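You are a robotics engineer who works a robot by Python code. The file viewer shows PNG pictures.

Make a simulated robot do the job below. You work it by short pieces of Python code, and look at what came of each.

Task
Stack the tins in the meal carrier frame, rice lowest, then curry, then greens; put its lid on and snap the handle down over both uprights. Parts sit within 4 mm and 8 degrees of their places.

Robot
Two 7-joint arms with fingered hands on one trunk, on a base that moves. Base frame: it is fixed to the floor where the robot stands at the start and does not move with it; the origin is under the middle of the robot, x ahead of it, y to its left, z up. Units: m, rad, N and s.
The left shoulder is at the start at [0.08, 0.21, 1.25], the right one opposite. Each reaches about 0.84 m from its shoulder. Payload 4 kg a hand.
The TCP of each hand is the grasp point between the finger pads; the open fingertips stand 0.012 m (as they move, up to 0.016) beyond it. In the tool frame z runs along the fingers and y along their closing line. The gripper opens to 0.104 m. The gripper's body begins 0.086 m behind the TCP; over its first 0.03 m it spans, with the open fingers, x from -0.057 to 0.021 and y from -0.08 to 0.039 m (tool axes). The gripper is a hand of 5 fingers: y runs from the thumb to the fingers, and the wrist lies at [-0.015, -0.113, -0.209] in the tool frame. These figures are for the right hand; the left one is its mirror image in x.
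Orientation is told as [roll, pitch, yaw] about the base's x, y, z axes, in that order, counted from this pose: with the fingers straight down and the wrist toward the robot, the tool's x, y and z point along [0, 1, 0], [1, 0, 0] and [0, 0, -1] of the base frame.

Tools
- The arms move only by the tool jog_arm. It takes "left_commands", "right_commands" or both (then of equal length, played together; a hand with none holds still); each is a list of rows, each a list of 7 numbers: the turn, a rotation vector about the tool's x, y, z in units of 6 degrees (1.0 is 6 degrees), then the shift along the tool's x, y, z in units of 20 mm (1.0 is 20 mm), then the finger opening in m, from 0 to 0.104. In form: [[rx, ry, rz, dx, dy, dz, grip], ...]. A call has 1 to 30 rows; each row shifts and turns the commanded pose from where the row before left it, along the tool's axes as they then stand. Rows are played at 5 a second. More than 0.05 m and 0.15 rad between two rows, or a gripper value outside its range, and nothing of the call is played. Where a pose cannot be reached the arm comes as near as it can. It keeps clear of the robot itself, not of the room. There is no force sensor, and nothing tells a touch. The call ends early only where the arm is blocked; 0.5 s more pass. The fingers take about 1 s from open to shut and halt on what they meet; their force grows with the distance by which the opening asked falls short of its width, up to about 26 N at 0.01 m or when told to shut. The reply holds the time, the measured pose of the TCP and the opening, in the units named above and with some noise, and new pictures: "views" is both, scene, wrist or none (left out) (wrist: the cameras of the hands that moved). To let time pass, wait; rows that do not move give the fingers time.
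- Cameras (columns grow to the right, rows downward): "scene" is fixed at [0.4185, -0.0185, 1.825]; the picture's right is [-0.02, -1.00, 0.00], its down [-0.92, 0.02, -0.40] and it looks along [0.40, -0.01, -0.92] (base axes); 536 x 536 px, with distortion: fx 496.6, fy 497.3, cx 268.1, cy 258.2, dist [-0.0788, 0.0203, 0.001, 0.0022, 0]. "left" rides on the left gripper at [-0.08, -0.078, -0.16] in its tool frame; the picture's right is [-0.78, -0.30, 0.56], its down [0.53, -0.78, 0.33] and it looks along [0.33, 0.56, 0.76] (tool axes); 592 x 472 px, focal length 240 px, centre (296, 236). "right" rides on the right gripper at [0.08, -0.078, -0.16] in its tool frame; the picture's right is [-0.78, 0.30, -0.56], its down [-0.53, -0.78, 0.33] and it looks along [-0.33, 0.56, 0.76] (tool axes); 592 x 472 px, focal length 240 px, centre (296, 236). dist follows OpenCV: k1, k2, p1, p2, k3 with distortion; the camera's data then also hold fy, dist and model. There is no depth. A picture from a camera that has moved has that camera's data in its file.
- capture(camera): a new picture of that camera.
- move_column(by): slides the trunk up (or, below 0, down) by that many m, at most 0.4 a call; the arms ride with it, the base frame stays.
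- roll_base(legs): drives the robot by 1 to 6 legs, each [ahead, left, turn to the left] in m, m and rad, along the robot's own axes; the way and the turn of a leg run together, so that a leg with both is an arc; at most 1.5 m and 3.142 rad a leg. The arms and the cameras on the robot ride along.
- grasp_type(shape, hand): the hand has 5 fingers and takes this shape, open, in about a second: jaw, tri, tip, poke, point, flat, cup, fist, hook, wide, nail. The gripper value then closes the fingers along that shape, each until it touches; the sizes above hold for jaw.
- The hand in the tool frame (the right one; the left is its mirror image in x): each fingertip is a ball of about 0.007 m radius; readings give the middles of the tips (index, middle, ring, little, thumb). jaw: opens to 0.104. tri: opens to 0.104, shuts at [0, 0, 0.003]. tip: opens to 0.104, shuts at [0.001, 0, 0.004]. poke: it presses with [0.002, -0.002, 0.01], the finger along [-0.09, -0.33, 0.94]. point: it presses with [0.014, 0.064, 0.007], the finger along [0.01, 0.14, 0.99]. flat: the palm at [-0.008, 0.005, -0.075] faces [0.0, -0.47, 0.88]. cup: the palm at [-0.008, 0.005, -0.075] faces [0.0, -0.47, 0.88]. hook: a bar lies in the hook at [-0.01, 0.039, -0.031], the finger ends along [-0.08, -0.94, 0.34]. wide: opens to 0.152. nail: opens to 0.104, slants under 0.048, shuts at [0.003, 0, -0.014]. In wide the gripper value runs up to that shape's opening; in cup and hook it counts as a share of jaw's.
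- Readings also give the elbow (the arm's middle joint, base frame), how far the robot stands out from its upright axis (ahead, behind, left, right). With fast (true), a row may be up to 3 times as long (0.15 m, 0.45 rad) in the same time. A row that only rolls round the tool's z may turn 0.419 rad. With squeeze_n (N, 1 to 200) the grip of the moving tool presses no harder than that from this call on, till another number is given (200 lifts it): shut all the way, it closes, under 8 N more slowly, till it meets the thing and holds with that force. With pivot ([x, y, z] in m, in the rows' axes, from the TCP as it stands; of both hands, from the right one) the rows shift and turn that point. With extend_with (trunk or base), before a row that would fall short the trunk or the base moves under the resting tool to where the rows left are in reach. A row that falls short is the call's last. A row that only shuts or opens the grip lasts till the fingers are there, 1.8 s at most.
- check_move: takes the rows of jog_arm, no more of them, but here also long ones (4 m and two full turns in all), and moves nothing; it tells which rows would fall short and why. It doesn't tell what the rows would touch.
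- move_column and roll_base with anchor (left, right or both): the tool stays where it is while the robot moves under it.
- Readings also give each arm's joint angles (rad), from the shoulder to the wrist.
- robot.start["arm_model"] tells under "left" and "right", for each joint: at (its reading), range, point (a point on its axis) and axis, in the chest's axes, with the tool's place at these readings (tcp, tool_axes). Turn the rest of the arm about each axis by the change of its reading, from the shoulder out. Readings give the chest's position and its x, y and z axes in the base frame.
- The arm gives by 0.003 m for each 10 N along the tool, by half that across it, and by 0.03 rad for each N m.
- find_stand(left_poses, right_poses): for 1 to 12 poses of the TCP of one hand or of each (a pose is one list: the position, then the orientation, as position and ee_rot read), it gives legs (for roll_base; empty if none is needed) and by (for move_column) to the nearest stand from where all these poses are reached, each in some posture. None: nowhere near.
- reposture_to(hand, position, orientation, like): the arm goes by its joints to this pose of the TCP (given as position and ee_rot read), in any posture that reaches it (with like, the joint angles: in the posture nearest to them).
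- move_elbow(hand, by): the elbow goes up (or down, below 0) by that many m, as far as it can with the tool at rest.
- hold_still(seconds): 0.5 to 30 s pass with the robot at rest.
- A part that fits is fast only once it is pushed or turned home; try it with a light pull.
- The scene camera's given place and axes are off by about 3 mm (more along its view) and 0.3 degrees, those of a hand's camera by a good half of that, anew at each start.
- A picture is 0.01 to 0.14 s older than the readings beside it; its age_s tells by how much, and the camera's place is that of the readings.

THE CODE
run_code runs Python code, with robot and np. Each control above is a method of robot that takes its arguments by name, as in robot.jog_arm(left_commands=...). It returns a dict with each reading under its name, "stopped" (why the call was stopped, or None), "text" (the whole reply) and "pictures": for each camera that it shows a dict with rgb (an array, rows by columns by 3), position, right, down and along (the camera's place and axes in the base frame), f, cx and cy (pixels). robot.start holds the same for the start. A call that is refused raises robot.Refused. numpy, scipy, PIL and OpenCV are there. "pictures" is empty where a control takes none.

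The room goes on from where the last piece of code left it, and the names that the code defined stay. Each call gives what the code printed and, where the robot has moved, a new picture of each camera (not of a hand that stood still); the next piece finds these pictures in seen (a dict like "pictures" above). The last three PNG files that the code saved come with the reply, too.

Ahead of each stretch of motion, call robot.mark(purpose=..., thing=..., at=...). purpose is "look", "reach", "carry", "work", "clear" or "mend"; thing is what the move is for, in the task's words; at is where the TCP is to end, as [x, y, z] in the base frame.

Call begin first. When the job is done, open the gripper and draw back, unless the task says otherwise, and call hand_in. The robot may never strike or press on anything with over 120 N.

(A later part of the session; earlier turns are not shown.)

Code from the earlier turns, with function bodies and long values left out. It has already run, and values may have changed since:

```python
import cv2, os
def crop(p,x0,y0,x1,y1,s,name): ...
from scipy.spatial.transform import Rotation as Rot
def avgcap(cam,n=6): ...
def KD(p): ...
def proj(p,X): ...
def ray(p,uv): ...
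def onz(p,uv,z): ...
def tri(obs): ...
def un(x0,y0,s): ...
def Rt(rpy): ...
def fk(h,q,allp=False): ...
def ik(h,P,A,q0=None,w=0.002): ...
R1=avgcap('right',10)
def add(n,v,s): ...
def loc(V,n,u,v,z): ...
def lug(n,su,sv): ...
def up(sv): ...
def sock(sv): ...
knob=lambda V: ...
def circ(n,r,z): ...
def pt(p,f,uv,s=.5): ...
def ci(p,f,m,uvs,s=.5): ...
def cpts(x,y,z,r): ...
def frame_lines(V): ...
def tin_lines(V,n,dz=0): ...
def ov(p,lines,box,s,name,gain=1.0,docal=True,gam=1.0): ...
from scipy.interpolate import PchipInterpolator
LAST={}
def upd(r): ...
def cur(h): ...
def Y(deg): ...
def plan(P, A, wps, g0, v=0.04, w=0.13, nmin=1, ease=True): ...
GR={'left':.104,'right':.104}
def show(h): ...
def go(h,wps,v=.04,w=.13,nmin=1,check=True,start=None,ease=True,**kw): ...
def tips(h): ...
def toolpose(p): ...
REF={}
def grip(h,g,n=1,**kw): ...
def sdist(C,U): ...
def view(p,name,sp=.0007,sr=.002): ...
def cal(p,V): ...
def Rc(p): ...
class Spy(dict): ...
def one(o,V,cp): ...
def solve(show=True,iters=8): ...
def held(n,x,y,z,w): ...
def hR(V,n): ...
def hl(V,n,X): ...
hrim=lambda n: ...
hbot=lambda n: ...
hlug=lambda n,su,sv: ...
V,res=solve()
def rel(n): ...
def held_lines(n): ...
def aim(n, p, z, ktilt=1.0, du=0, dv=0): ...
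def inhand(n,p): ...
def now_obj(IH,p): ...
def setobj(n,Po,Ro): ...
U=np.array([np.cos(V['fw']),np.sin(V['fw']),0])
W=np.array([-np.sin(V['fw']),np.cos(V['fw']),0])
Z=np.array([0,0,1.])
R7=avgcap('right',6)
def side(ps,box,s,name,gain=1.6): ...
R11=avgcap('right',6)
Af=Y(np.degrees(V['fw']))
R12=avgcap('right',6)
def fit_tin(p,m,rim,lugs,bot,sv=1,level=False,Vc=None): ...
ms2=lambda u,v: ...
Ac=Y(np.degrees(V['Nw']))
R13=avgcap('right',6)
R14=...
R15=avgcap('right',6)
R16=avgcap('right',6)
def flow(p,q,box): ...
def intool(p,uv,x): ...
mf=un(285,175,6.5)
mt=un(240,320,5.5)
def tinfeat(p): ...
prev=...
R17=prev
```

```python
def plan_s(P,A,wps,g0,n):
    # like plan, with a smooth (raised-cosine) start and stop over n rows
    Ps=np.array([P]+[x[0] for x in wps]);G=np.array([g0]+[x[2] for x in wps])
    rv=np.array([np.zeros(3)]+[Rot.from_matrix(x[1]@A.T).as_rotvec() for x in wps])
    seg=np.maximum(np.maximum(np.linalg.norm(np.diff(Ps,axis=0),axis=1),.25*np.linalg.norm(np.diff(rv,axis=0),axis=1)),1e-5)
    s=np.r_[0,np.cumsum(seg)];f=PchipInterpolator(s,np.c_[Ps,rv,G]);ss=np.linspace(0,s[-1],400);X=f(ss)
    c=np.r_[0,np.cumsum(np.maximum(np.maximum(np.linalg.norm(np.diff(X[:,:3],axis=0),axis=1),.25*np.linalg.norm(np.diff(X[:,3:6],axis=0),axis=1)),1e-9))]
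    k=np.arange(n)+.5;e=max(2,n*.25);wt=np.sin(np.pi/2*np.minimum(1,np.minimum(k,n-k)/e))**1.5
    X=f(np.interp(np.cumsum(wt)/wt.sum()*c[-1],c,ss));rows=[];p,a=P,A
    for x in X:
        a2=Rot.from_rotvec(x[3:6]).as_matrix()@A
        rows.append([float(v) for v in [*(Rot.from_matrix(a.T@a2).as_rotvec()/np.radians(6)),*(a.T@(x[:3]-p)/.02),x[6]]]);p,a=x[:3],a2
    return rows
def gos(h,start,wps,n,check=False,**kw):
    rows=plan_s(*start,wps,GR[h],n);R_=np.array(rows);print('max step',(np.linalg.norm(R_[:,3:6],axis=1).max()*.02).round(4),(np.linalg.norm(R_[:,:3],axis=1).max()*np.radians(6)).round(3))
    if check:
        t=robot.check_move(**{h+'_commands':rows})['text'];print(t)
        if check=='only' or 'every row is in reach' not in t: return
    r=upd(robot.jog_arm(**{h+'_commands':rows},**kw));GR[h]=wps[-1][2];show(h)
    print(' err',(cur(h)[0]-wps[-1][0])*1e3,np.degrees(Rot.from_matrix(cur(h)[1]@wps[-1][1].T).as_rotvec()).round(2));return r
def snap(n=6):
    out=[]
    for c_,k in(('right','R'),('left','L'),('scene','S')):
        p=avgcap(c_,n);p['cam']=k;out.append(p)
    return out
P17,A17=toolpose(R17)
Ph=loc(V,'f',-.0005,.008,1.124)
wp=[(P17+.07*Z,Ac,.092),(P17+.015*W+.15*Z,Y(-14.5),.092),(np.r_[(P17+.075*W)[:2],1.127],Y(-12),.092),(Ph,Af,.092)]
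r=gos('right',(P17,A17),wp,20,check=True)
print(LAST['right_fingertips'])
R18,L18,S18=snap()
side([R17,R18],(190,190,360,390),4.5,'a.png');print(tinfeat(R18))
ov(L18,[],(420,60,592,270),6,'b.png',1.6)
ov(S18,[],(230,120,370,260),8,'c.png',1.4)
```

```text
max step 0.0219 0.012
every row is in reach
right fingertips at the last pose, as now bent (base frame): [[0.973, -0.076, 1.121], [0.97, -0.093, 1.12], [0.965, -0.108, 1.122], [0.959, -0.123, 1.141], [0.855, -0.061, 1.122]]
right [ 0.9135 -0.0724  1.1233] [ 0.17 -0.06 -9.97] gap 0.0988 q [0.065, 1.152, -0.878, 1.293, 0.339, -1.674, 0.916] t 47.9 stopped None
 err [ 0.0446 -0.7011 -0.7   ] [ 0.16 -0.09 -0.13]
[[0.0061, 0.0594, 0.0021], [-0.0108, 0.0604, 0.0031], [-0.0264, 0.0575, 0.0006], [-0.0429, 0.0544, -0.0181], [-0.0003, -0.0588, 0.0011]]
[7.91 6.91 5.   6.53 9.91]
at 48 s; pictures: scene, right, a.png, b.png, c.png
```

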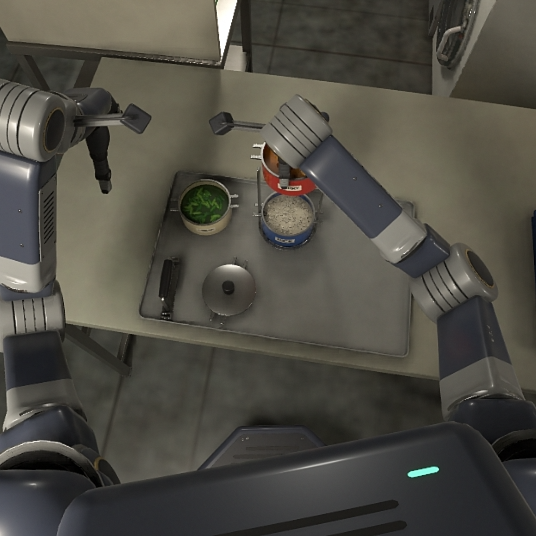

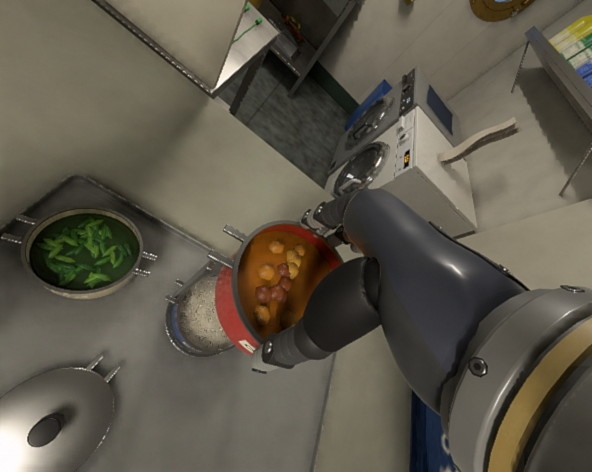

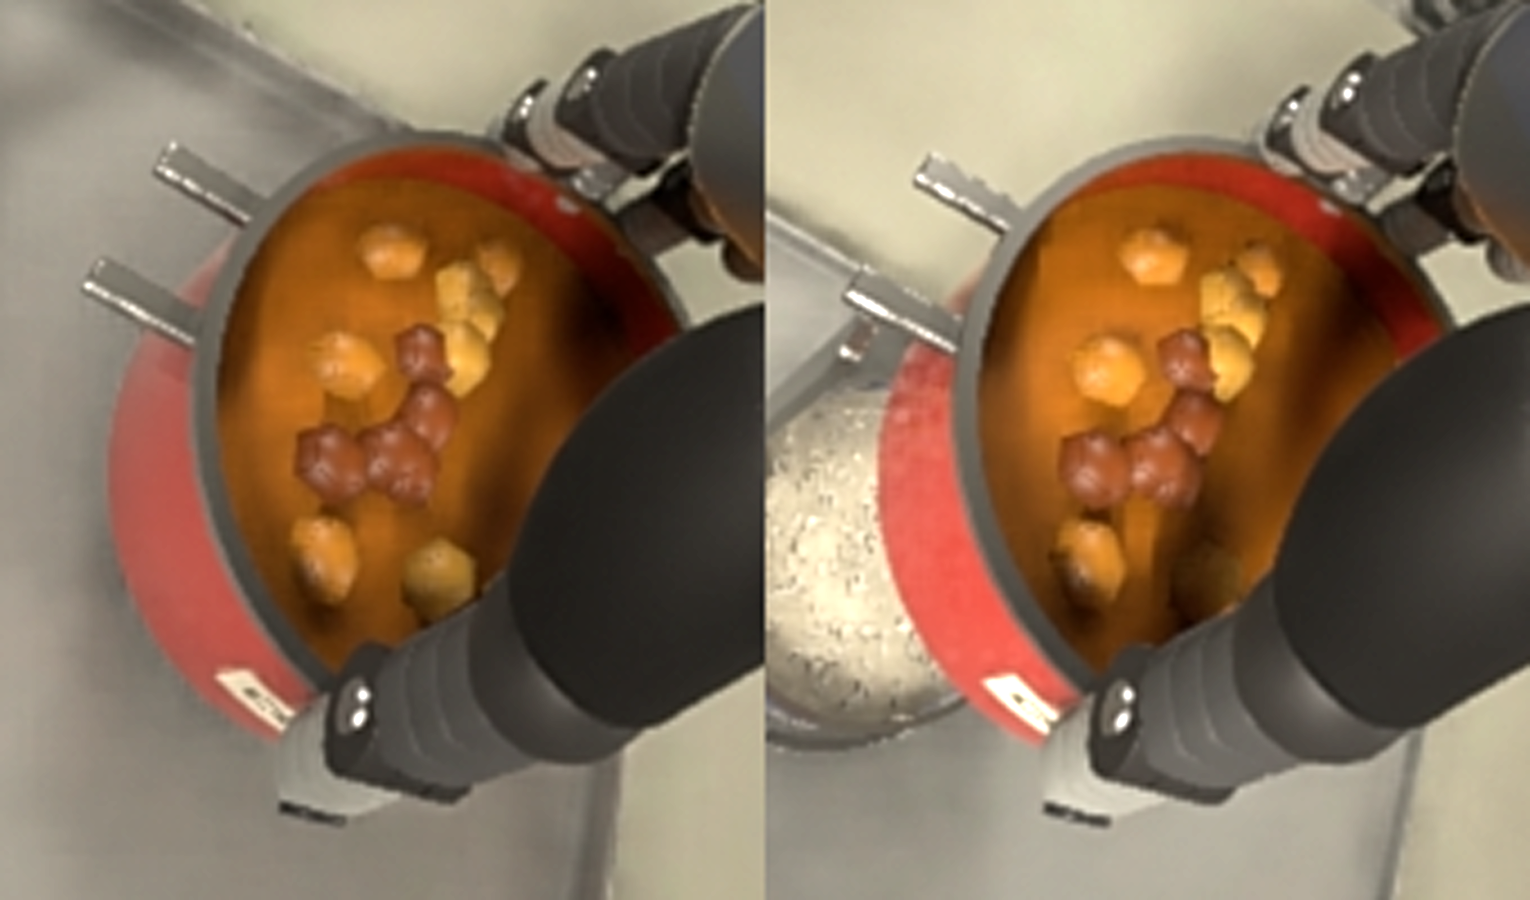

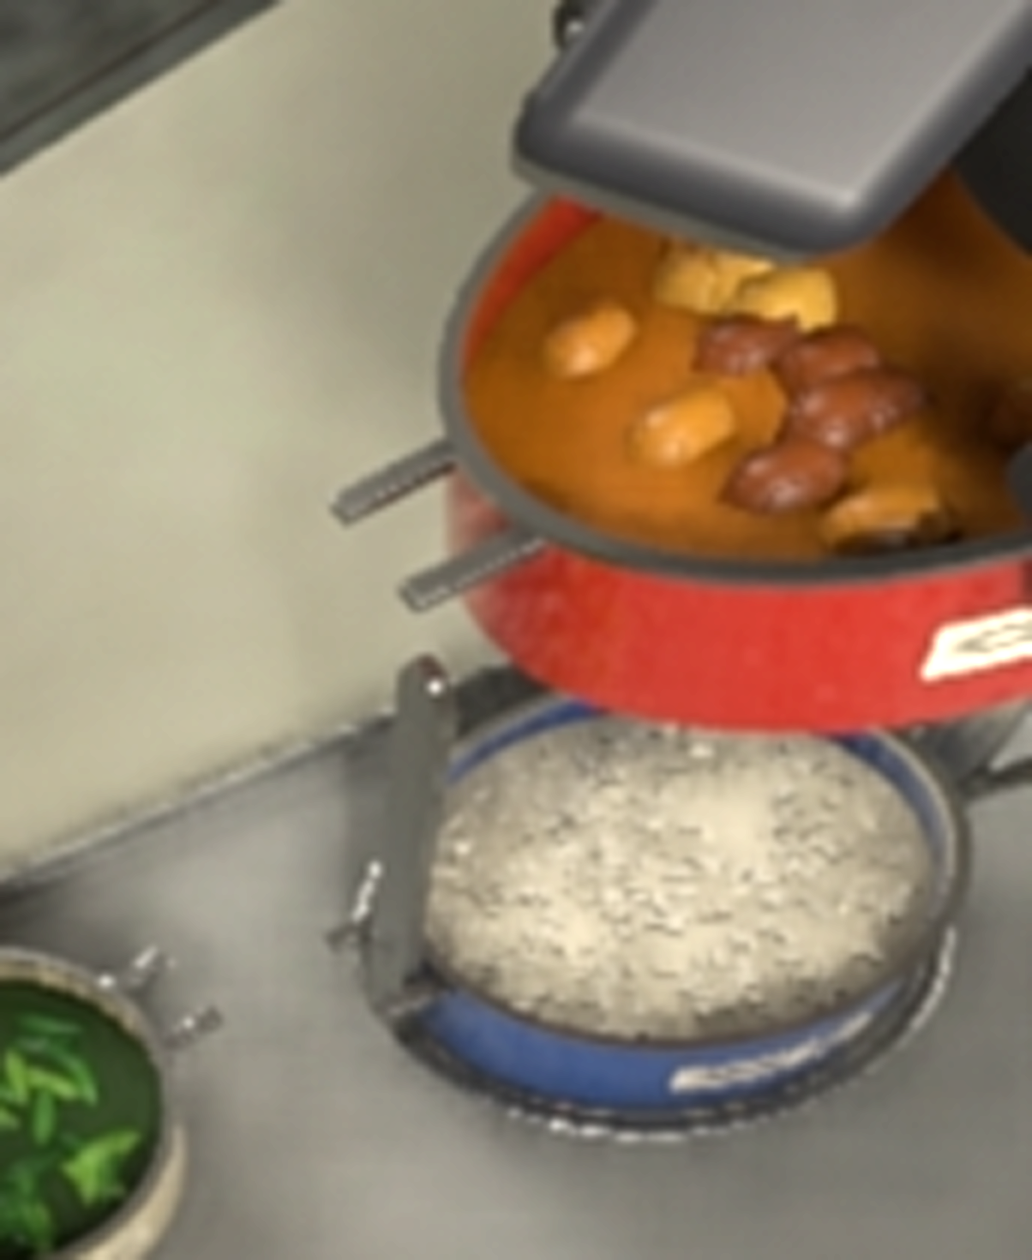

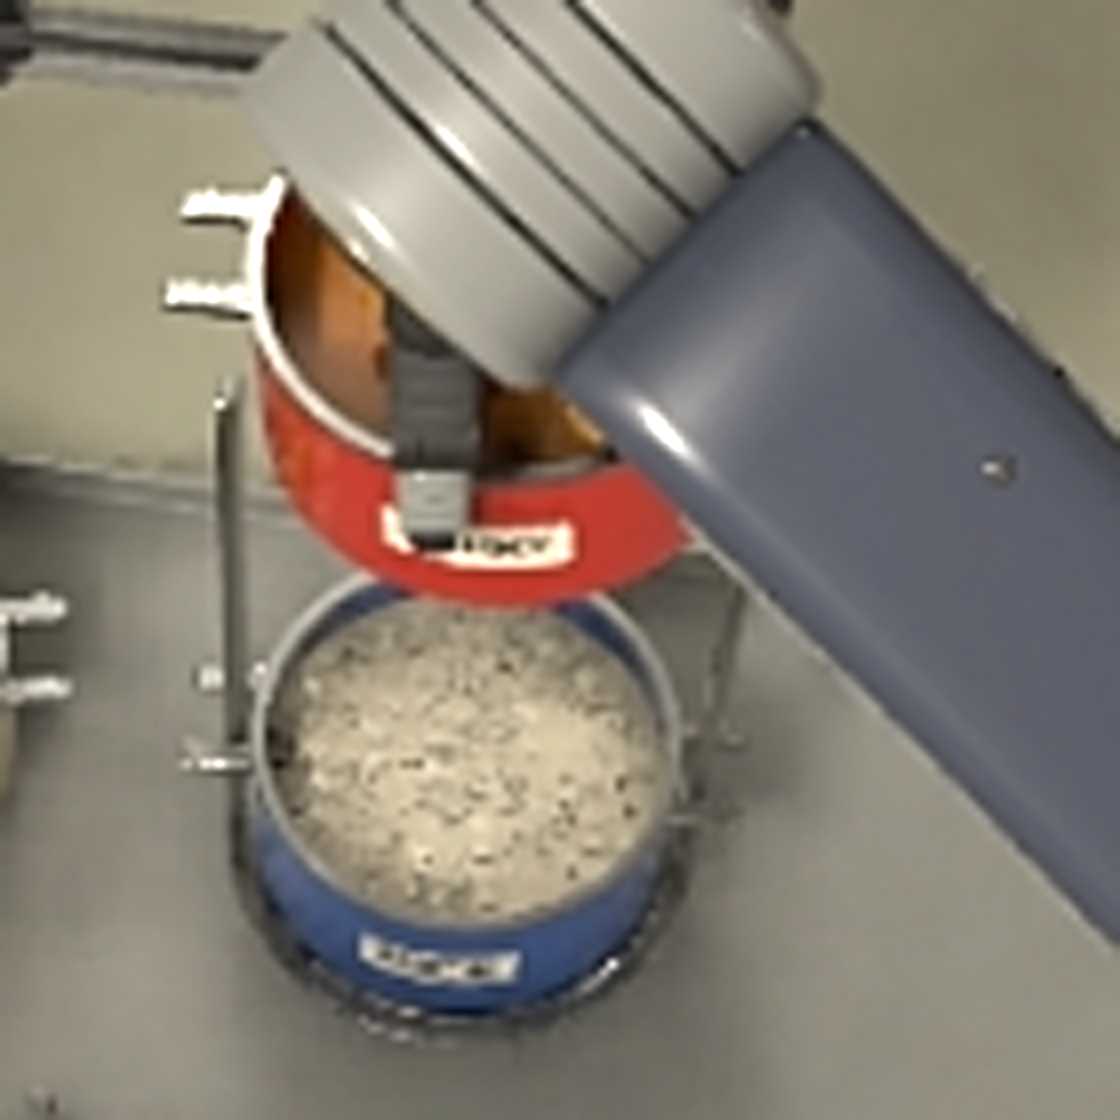

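```python
view(R18,'R18');view(L18,'L18')
held('T2',.913,-.08,1.127,V['fw'])
ml=un(420,60,6);ms=un(230,120,8)
ci(R18,hrim('T2'),ms2,[(964,400),(987,292),(1037,211),(1112,158),(1200,144),(1280,157),(1385,226),(1447,318),(974,500),(1014,607),(1077,690)],.6)
pt(R18,hlug('T2',1,1),ms2(923,167),.6);pt(R18,hlug('T2',-1,1),ms2(852,282),.6)
ci(R18,hbot('T2'),ms2,[(878,470),(902,360),(955,287),(902,595),(972,693),(1037,742)],.6)
pt(R18,up(1),ms2(859,337),.7)
ci(L18,hrim('T2'),ml,[(450,380),(475,275),(525,215),(480,470),(580,538),(780,572),(980,555)],.6)
pt(L18,hlug('T2',1,1),ml(337,510),.6);pt(L18,hlug('T2',-1,1),ml(407,600),.6)
ci(L18,hbot('T2'),ml,[(447,530),(480,630),(580,700),(780,733),(960,716)],.6)
pt(L18,up(1),ml(430,671),.5)
ci(L18,circ('f','fr','fz'),ml,[(357,930),(650,1138),(950,950),(460,1087),(860,1077)],.7)
ci(S18,hrim('T2'),ms,[(258,260),(290,370),(370,445),(530,478),(600,468)],.5)
pt(S18,hlug('T2',1,1),ms(184,203));pt(S18,hlug('T2',-1,1),ms(166,292))
ci(S18,hbot('T2'),ms,[(510,606),(390,580),(290,495),(630,577)],.6)
V,res=solve(('T2','f'),4);rel('T2');IH=inhand('T2',R18);print(IH[0]*1e3,toolpose(R18)[0])
```

```text
rms 0.9364051044451114 it 3
fx=0.9124±0.8; fy=-0.0795±0.7; fw=-9.7d±0.3; fu=0.0602±0.3; ft=1.0689±1.7; fr=0.0629±0.3; fz=0.8698±2.0; T2x=0.9131±0.9; T2y=-0.0797±0.7; T2z=1.1268±1.8; T2w=-9.9d±0.3; T2_a=-3.1d±0.4; T2_b=0.6d±0.4
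T2 vs frame: u,v mm [ 0.7135 -0.0686] yaw -0.21 tilt [-3.06  0.63] z 1.1268
[-8.2656  0.8129 -3.7452] [ 0.9137 -0.0714  1.123 ]
at 48 s; pictures: none, as the robot has not moved
```

```python
P18,A18=toolpose(R18)
Pa,Aa=aim('T2',R18,1.123,.65,0,.0005);Pb,_=aim('T2',R18,1.080,.65,0,.0003)
r=gos('right',(P18,A18),[(Pa,Aa,.092),(Pb,Aa,.092)],7)
R19,L19,S19=snap(5)
Po,Ro=now_obj(IH,R19);setobj('N',Po,Ro);rel('N');print(tinfeat(R19))
ov(R19,frame_lines(V)+held_lines('N'),(190,200,360,380),6,'a.png',1.6)
ov(L19,frame_lines(V)+held_lines('N'),(440,100,592,270),7,'b.png',1.6)
ov(S19,frame_lines(V)+held_lines('N'),(230,120,370,260),8,'c.png',1.4)
```

```text
max step 0.0099 0.026
right [ 0.912  -0.0716  1.0752] [ 1.95 -0.23 -9.97] gap 0.0989 q [0.101, 1.047, -0.922, 1.311, 0.3, -1.569, 0.956] t 49.5 stopped None
 err [-1.1238 -0.7639 -1.335 ] [ 0.02  0.21 -0.29]
N vs frame: u,v mm [-1.0718  1.6811] yaw -0.26 tilt [-1.14  0.4 ] z 1.0791
[8.02 6.95 4.92 6.63 9.8 ]
at 50 s; pictures: scene, right, a.png, b.png, c.png
```

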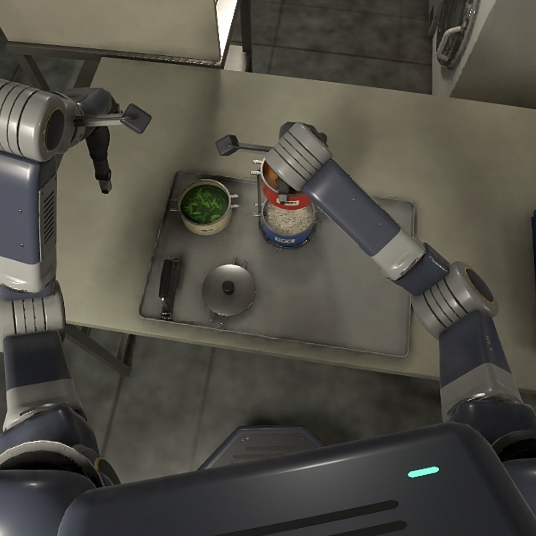

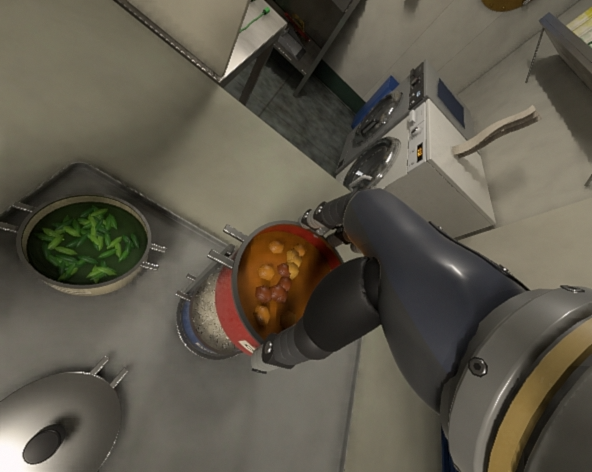

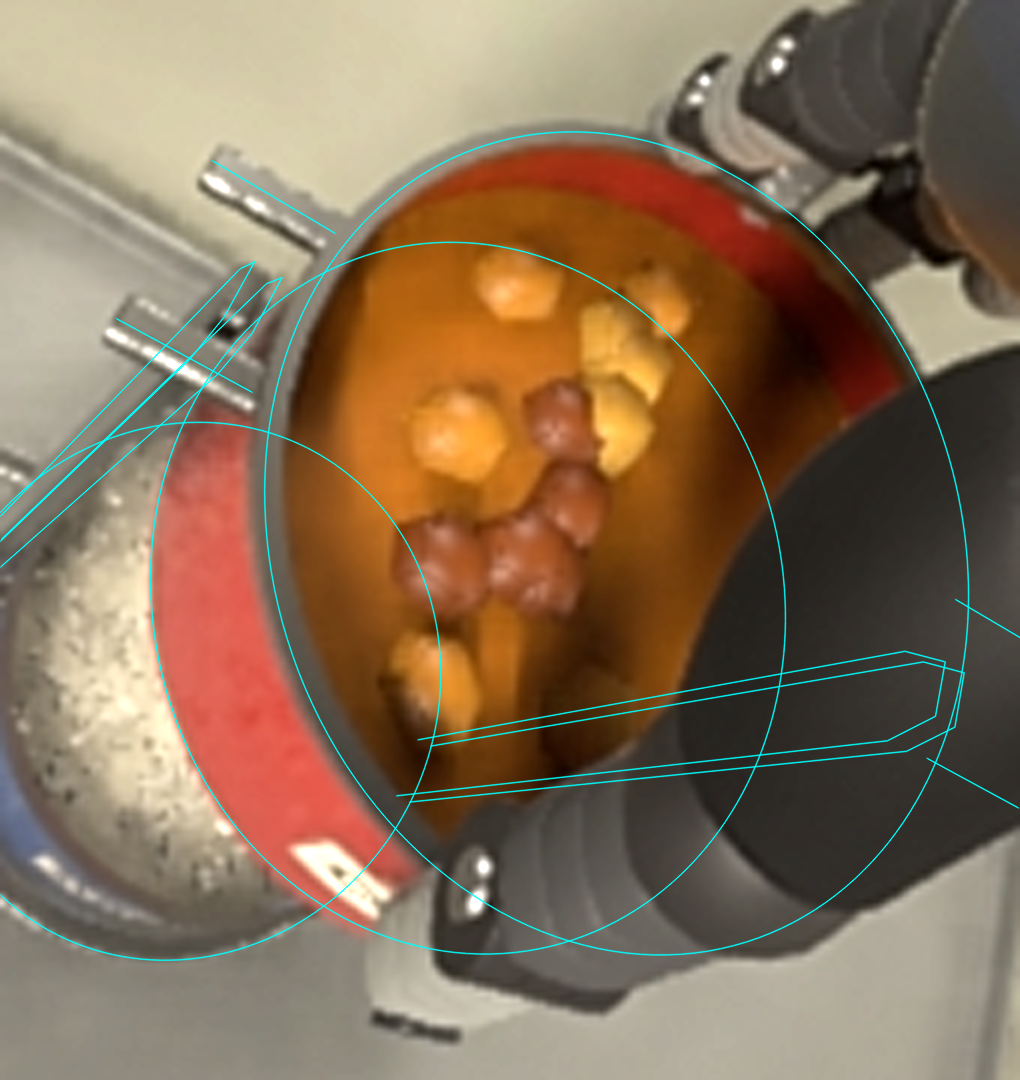

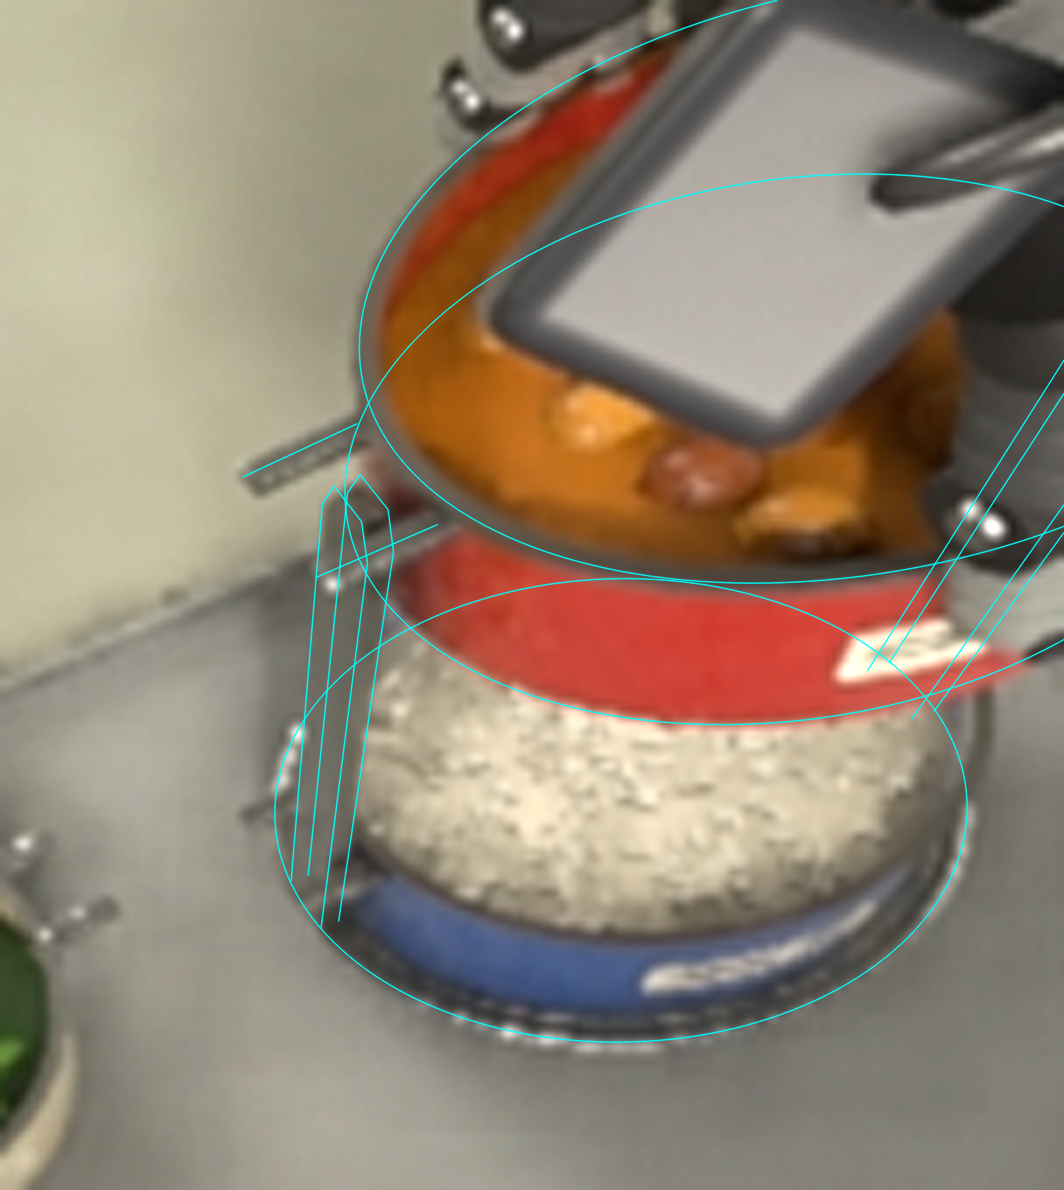

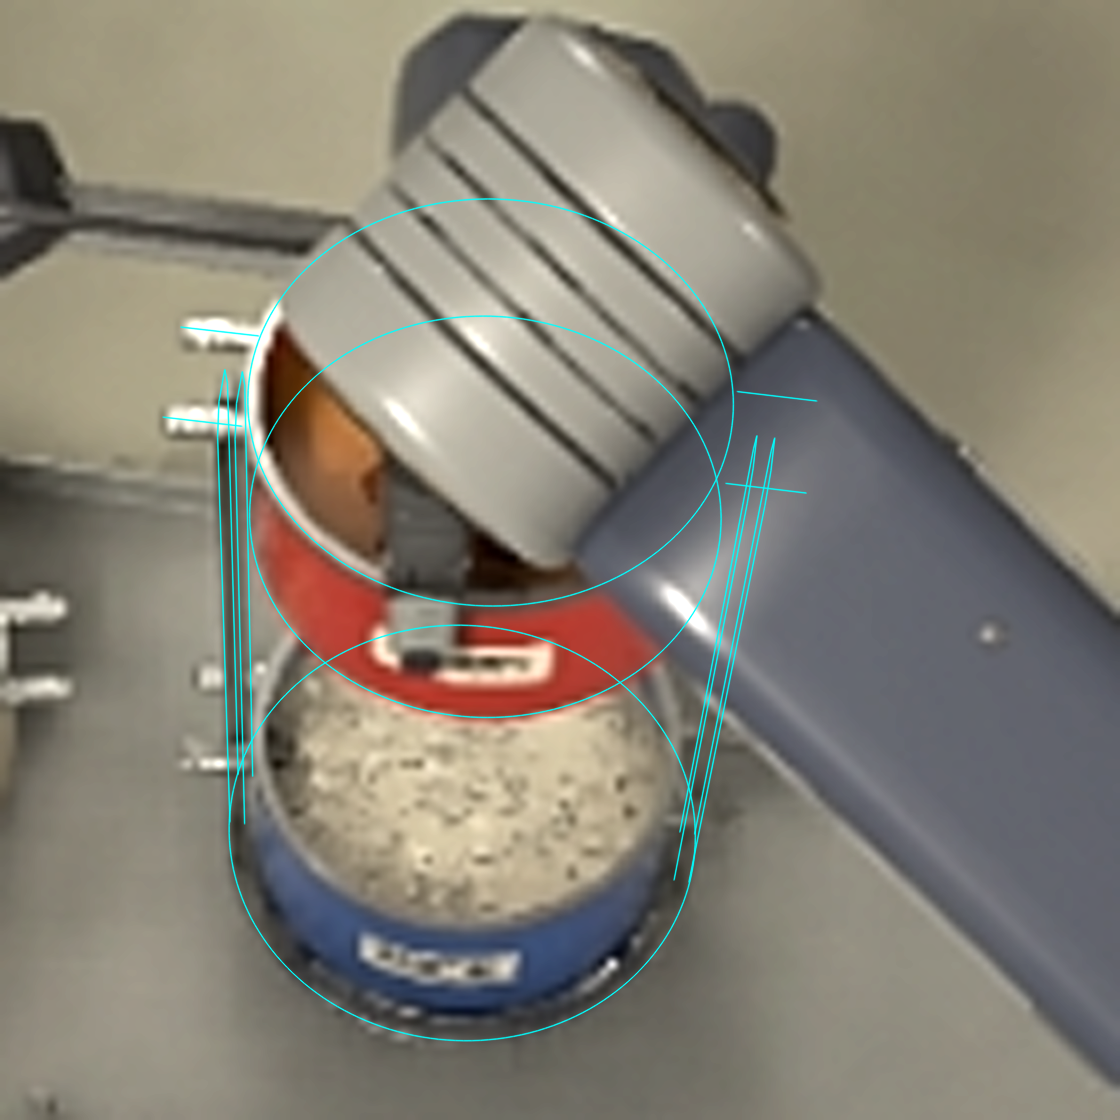

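```python
P19,A19=toolpose(R19)
Pc=P19+.0008*U-.0007*W
r=gos('right',(P19,A19),[(Pc-.005*Z,A19,.092),(np.r_[Pc[:2],0.964],A19,.092)],13)
print(LAST['right_fingertips'])
R20,L20,S20=snap(5)
Po,Ro=now_obj(IH,R20);setobj('N',Po,Ro);rel('N');print(tinfeat(R20),toolpose(R20)[0])
side([R19,R20],(190,190,360,390),4.5,'a.png')
ov(L20,frame_lines(V),(440,120,592,280),7,'b.png',1.6)
```

```text
max step 0.011 0.0
right [ 0.9126 -0.0725  0.9668] [  2.01  -0.63 -10.03] gap 0.0988 q [0.119, 0.862, -1.002, 1.199, 0.173, -1.318, 1.012] t 52.4 stopped None
 err [-0.3957 -2.3743  2.8   ] [ 0.04 -0.38 -0.08]
[[0.0067, 0.0591, 0.0023], [-0.0108, 0.0604, 0.0031], [-0.0264, 0.0575, 0.0006], [-0.0429, 0.0544, -0.0181], [0.0, -0.0577, 0.0015]]
N vs frame: u,v mm [ 0.0066 -0.9944] yaw -0.3 tilt [-1.14  0.05] z 0.9706
[7.16 4.35 5.83 5.54 9.79] [ 0.913  -0.0721  0.9672]
at 52 s; pictures: scene, right, a.png, b.png
```

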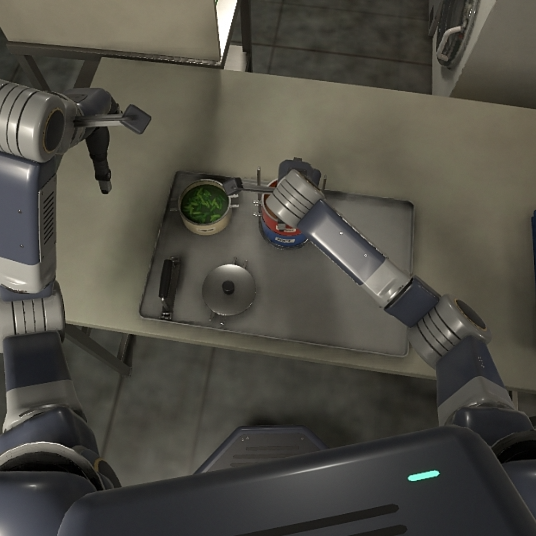

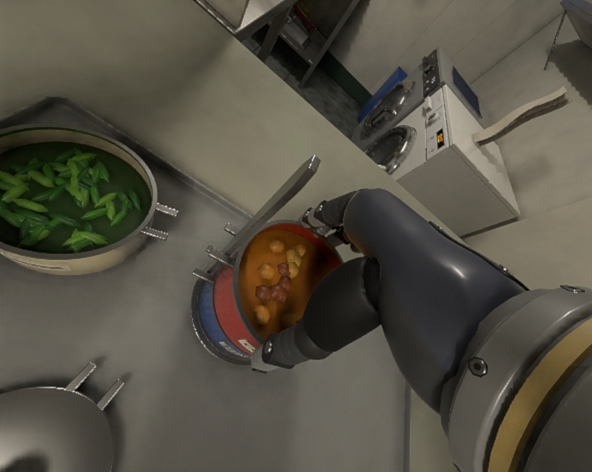

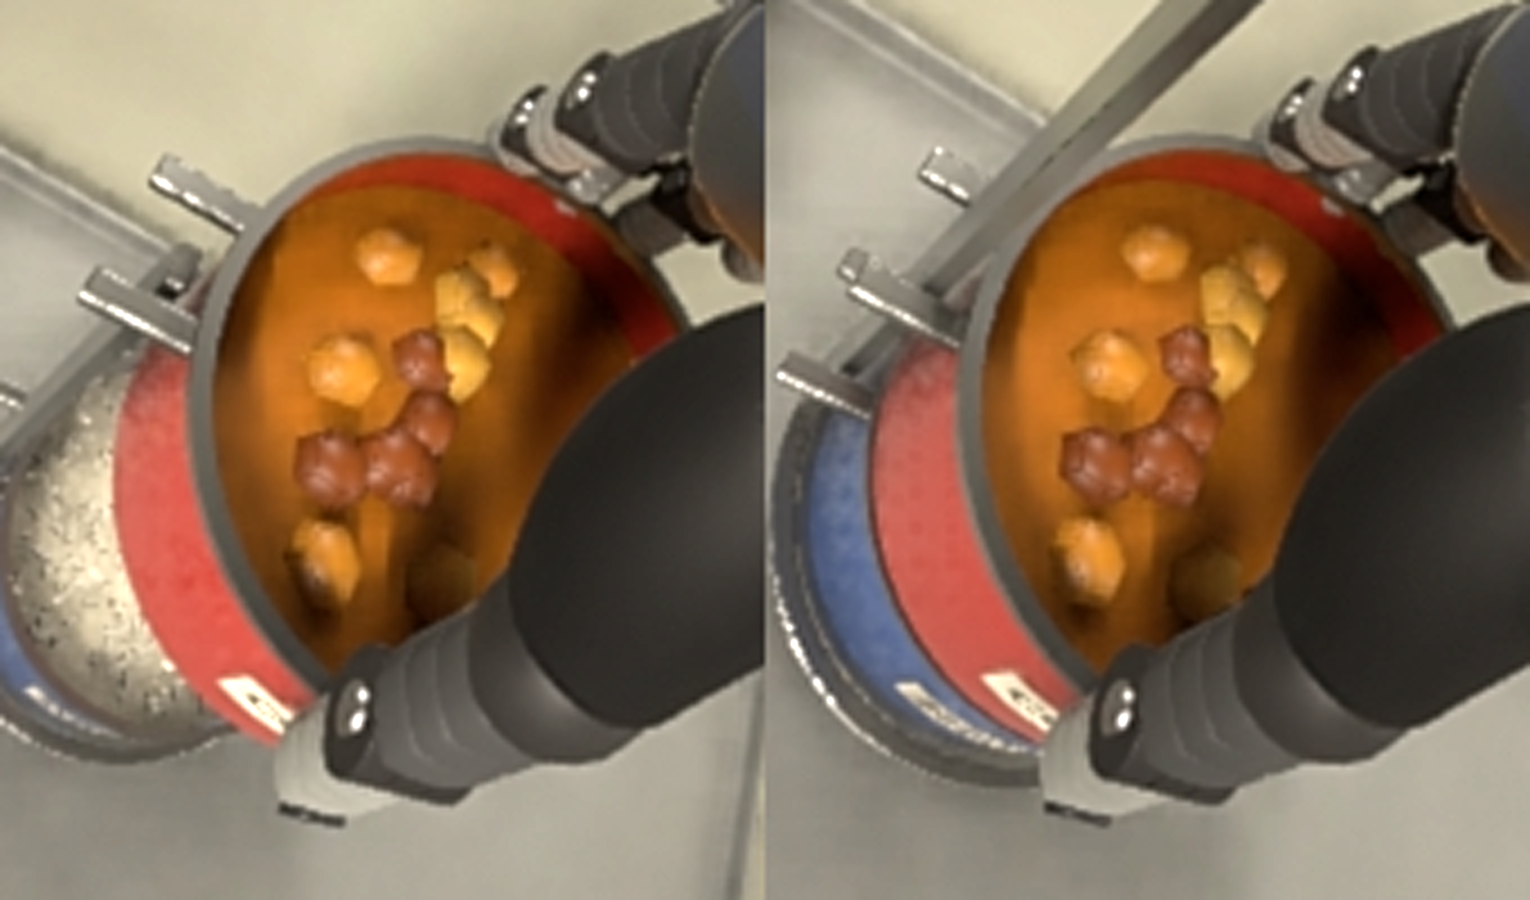

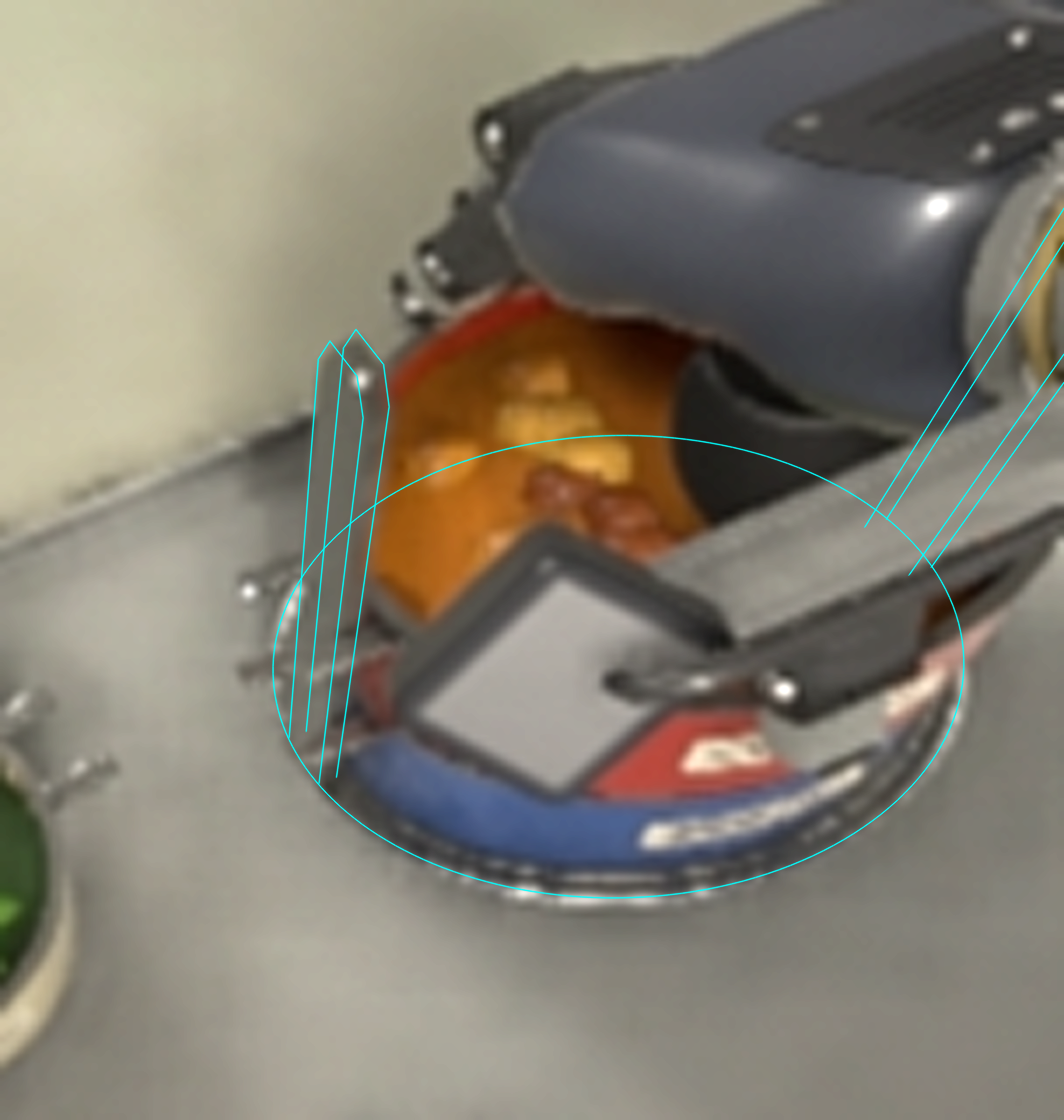

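```python
robot.mark(purpose="clear",thing="curry tin",at=[0.74,-0.25,1.08])
r=grip('right',.128,3)
r=upd(robot.grasp_type(shape='wide',hand='left'));GR['left']=.152
R21,L21,S21=snap(4)
REF['L']=(np.array([-.08,-.078,-.16]),np.array([[-.7768,-.296,.556],[.534,-.7774,.3325],[.3338,.555,.762]]))
u_,s_,v_=np.linalg.svd(REF['L'][1]);REF['L']=(REF['L'][0],u_@v_)
PR,AR=toolpose(R21);PL,AL_=toolpose(L21);print(PL,cur('left')[0])
Ag=Y(np.degrees(V['gw']));Cg=np.array([V['gx'],V['gy'],V['zr']]);Pg=Cg-Ag@np.array([.0075,.002,-.0085]);print(Pg)
Ppark=np.array([0.74,-0.25,1.08])
rr_=plan_s(PR,AR,[(PR+.06*Z,AR,.128),(PR+.125*Z,AR,.12),(np.array([.86,-.125,1.11]),Y(4),.10),(Ppark,Y(42),.06)],.128,16)
rl_=plan_s(PL,AL_,[(Pg+[-.015,.02,.17],Ag,.14),(Pg+.045*Z,Ag,.132)],.152,13)
def play(P,A,rows):
    out=[]
    for r_ in rows:
        P=P+A@np.array(r_[3:6])*.02;A=A@Rot.from_rotvec(np.array(r_[:3])*np.radians(6)).as_matrix();out.append((P,A))
    return out
def both(rl,rr,dl,dr):
    n=max(dl+len(rl),dr+len(rr));z=lambda g,k:[[0,0,0,0,0,0,g]]*k
    return z(GR['left'],dl)+rl+z(rl[-1][6],n-dl-len(rl)),z(GR['right'],dr)+rr+z(rr[-1][6],n-dr-len(rr))
def hand_pts(P,A,s):
    X=np.array([[.08,-.078,-.16],[.04,-.085,-.165],[-.015,-.113,-.209],[-.015,-.06,-.15],[-.015,0,-.09],[-.015,.05,-.03],[0,-.05,-.02]])*[s,1,1];return P+X@A.T
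def mind(PL,AL,rl,PR,AR,rr): return np.array([np.linalg.norm(hand_pts(*a,-1)[:,None]-hand_pts(*b,1)[None],axis=2).min() for a,b in zip(play(PL,AL,rl),play(PR,AR,rr))]).round(3)
rl2,rr2=both(rl_,rr_,9,0);print(mind(PL,AL_,rl2,PR,AR,rr2))
for x in(rl2,rr2): x=np.array(x);print(np.linalg.norm(x[:,3:6],axis=1).max()*.02,np.linalg.norm(x[:,:3],axis=1).max()*np.radians(6))
print(robot.check_move(left_commands=rl2,right_commands=rr2)['text'])
```

```text
right [ 0.9125 -0.0721  0.9648] [  1.95  -0.17 -10.08] gap 0.1282 q [0.117, 0.862, -1.002, 1.194, 0.178, -1.318, 1.009] t 54.4 stopped None
[[0.0059, 0.0711, -0.0041], [-0.0106, 0.0709, -0.0035], [-0.0279, 0.072, -0.0069], [-0.0432, 0.0685, -0.0271], [0.0, -0.0713, -0.005]]
[0.8437 0.1916 1.2406] [0.8429 0.1906 1.2397]
[0.9419 0.0883 0.9081]
[0.227 0.22  0.208 0.197 0.189 0.187 0.19  0.2   0.222 0.249 0.272 0.295 0.322 0.34  0.324 0.304 0.284 0.268 0.256 0.249 0.246 0.246]
0.032704866091187446 0.010571445544973399
0.03062802482252303 0.11622354085574743
every row is in reach
left fingertips at the last pose, as now bent (base frame): [[1.023, 0.084, 0.966], [1.02, 0.101, 0.964], [1.022, 0.118, 0.968], [1.013, 0.134, 0.986], [0.858, 0.083, 0.968]]
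right fingertips at the last pose, as now bent (base frame): [[0.789, -0.198, 1.083], [0.8, -0.21, 1.082], [0.812, -0.222, 1.085], [0.819, -0.236, 1.105], [0.687, -0.297, 1.084]]
at 55 s; pictures: scene, right, left
```

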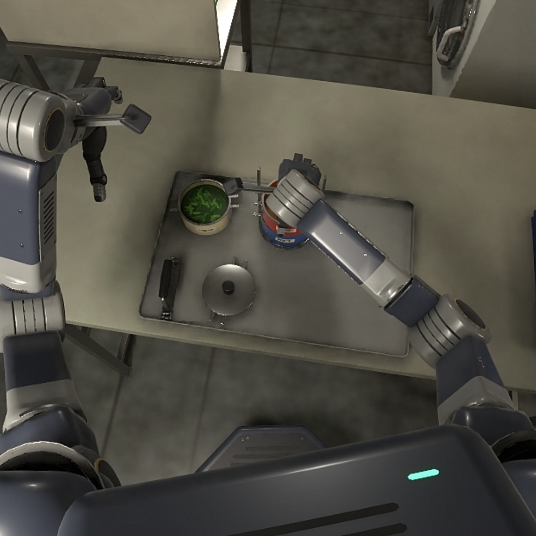

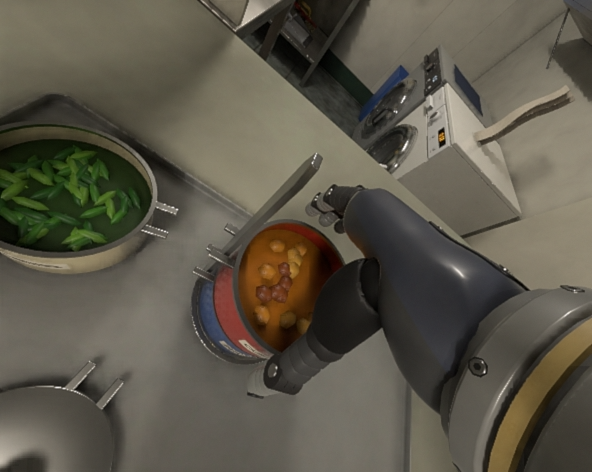

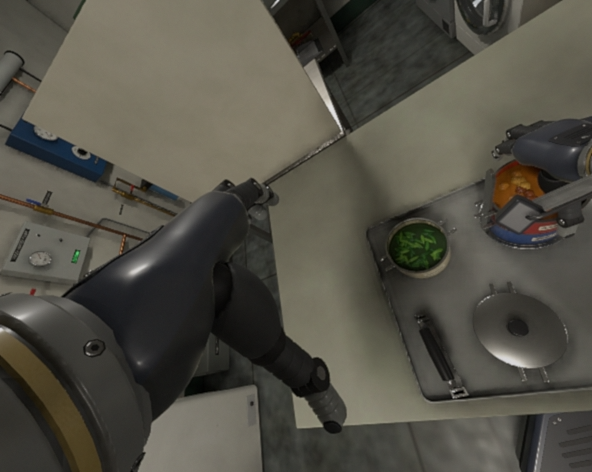

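```python
robot.mark(purpose="reach",thing="greens tin",at=[float(x) for x in Pg])
r=upd(robot.jog_arm(left_commands=rl2,right_commands=rr2));GR['left']=.132;GR['right']=.06;show('left');show('right')
R22,L22,S22=snap(6)
ov(L22,tin_lines(V,'g')+[cpts(V['gx'],V['gy'],V['zb'],V['rb'])],(252,220,412,380),7,'a.png',1.6)
setobj('N',loc(V,'f',0,0,.971),cv2.Rodrigues(np.array([0,0,V['fw']]))[0])
ov(R22,frame_lines(V)+held_lines('N'),(230,70,400,230),7,'b.png',1.6)
ov(L22,frame_lines(V)+held_lines('N'),(400,0,592,320),4,'c.png',1.6)
```

```text
left [0.9421 0.0865 0.9525] [0.11 0.17 2.64] gap 0.1321 q [0.25, 0.757, -0.747, 1.168, 0.182, -1.182, 0.524] t 60.9 stopped None
right [ 0.7399 -0.2497  1.0789] [ 0.17 -0.23 42.06] gap 0.0619 q [1.019, 0.686, -0.918, 1.963, 0.99, -1.674, -0.332] t 60.9 stopped None
at 61 s; pictures: scene, right, left, a.png, b.png, c.png
```

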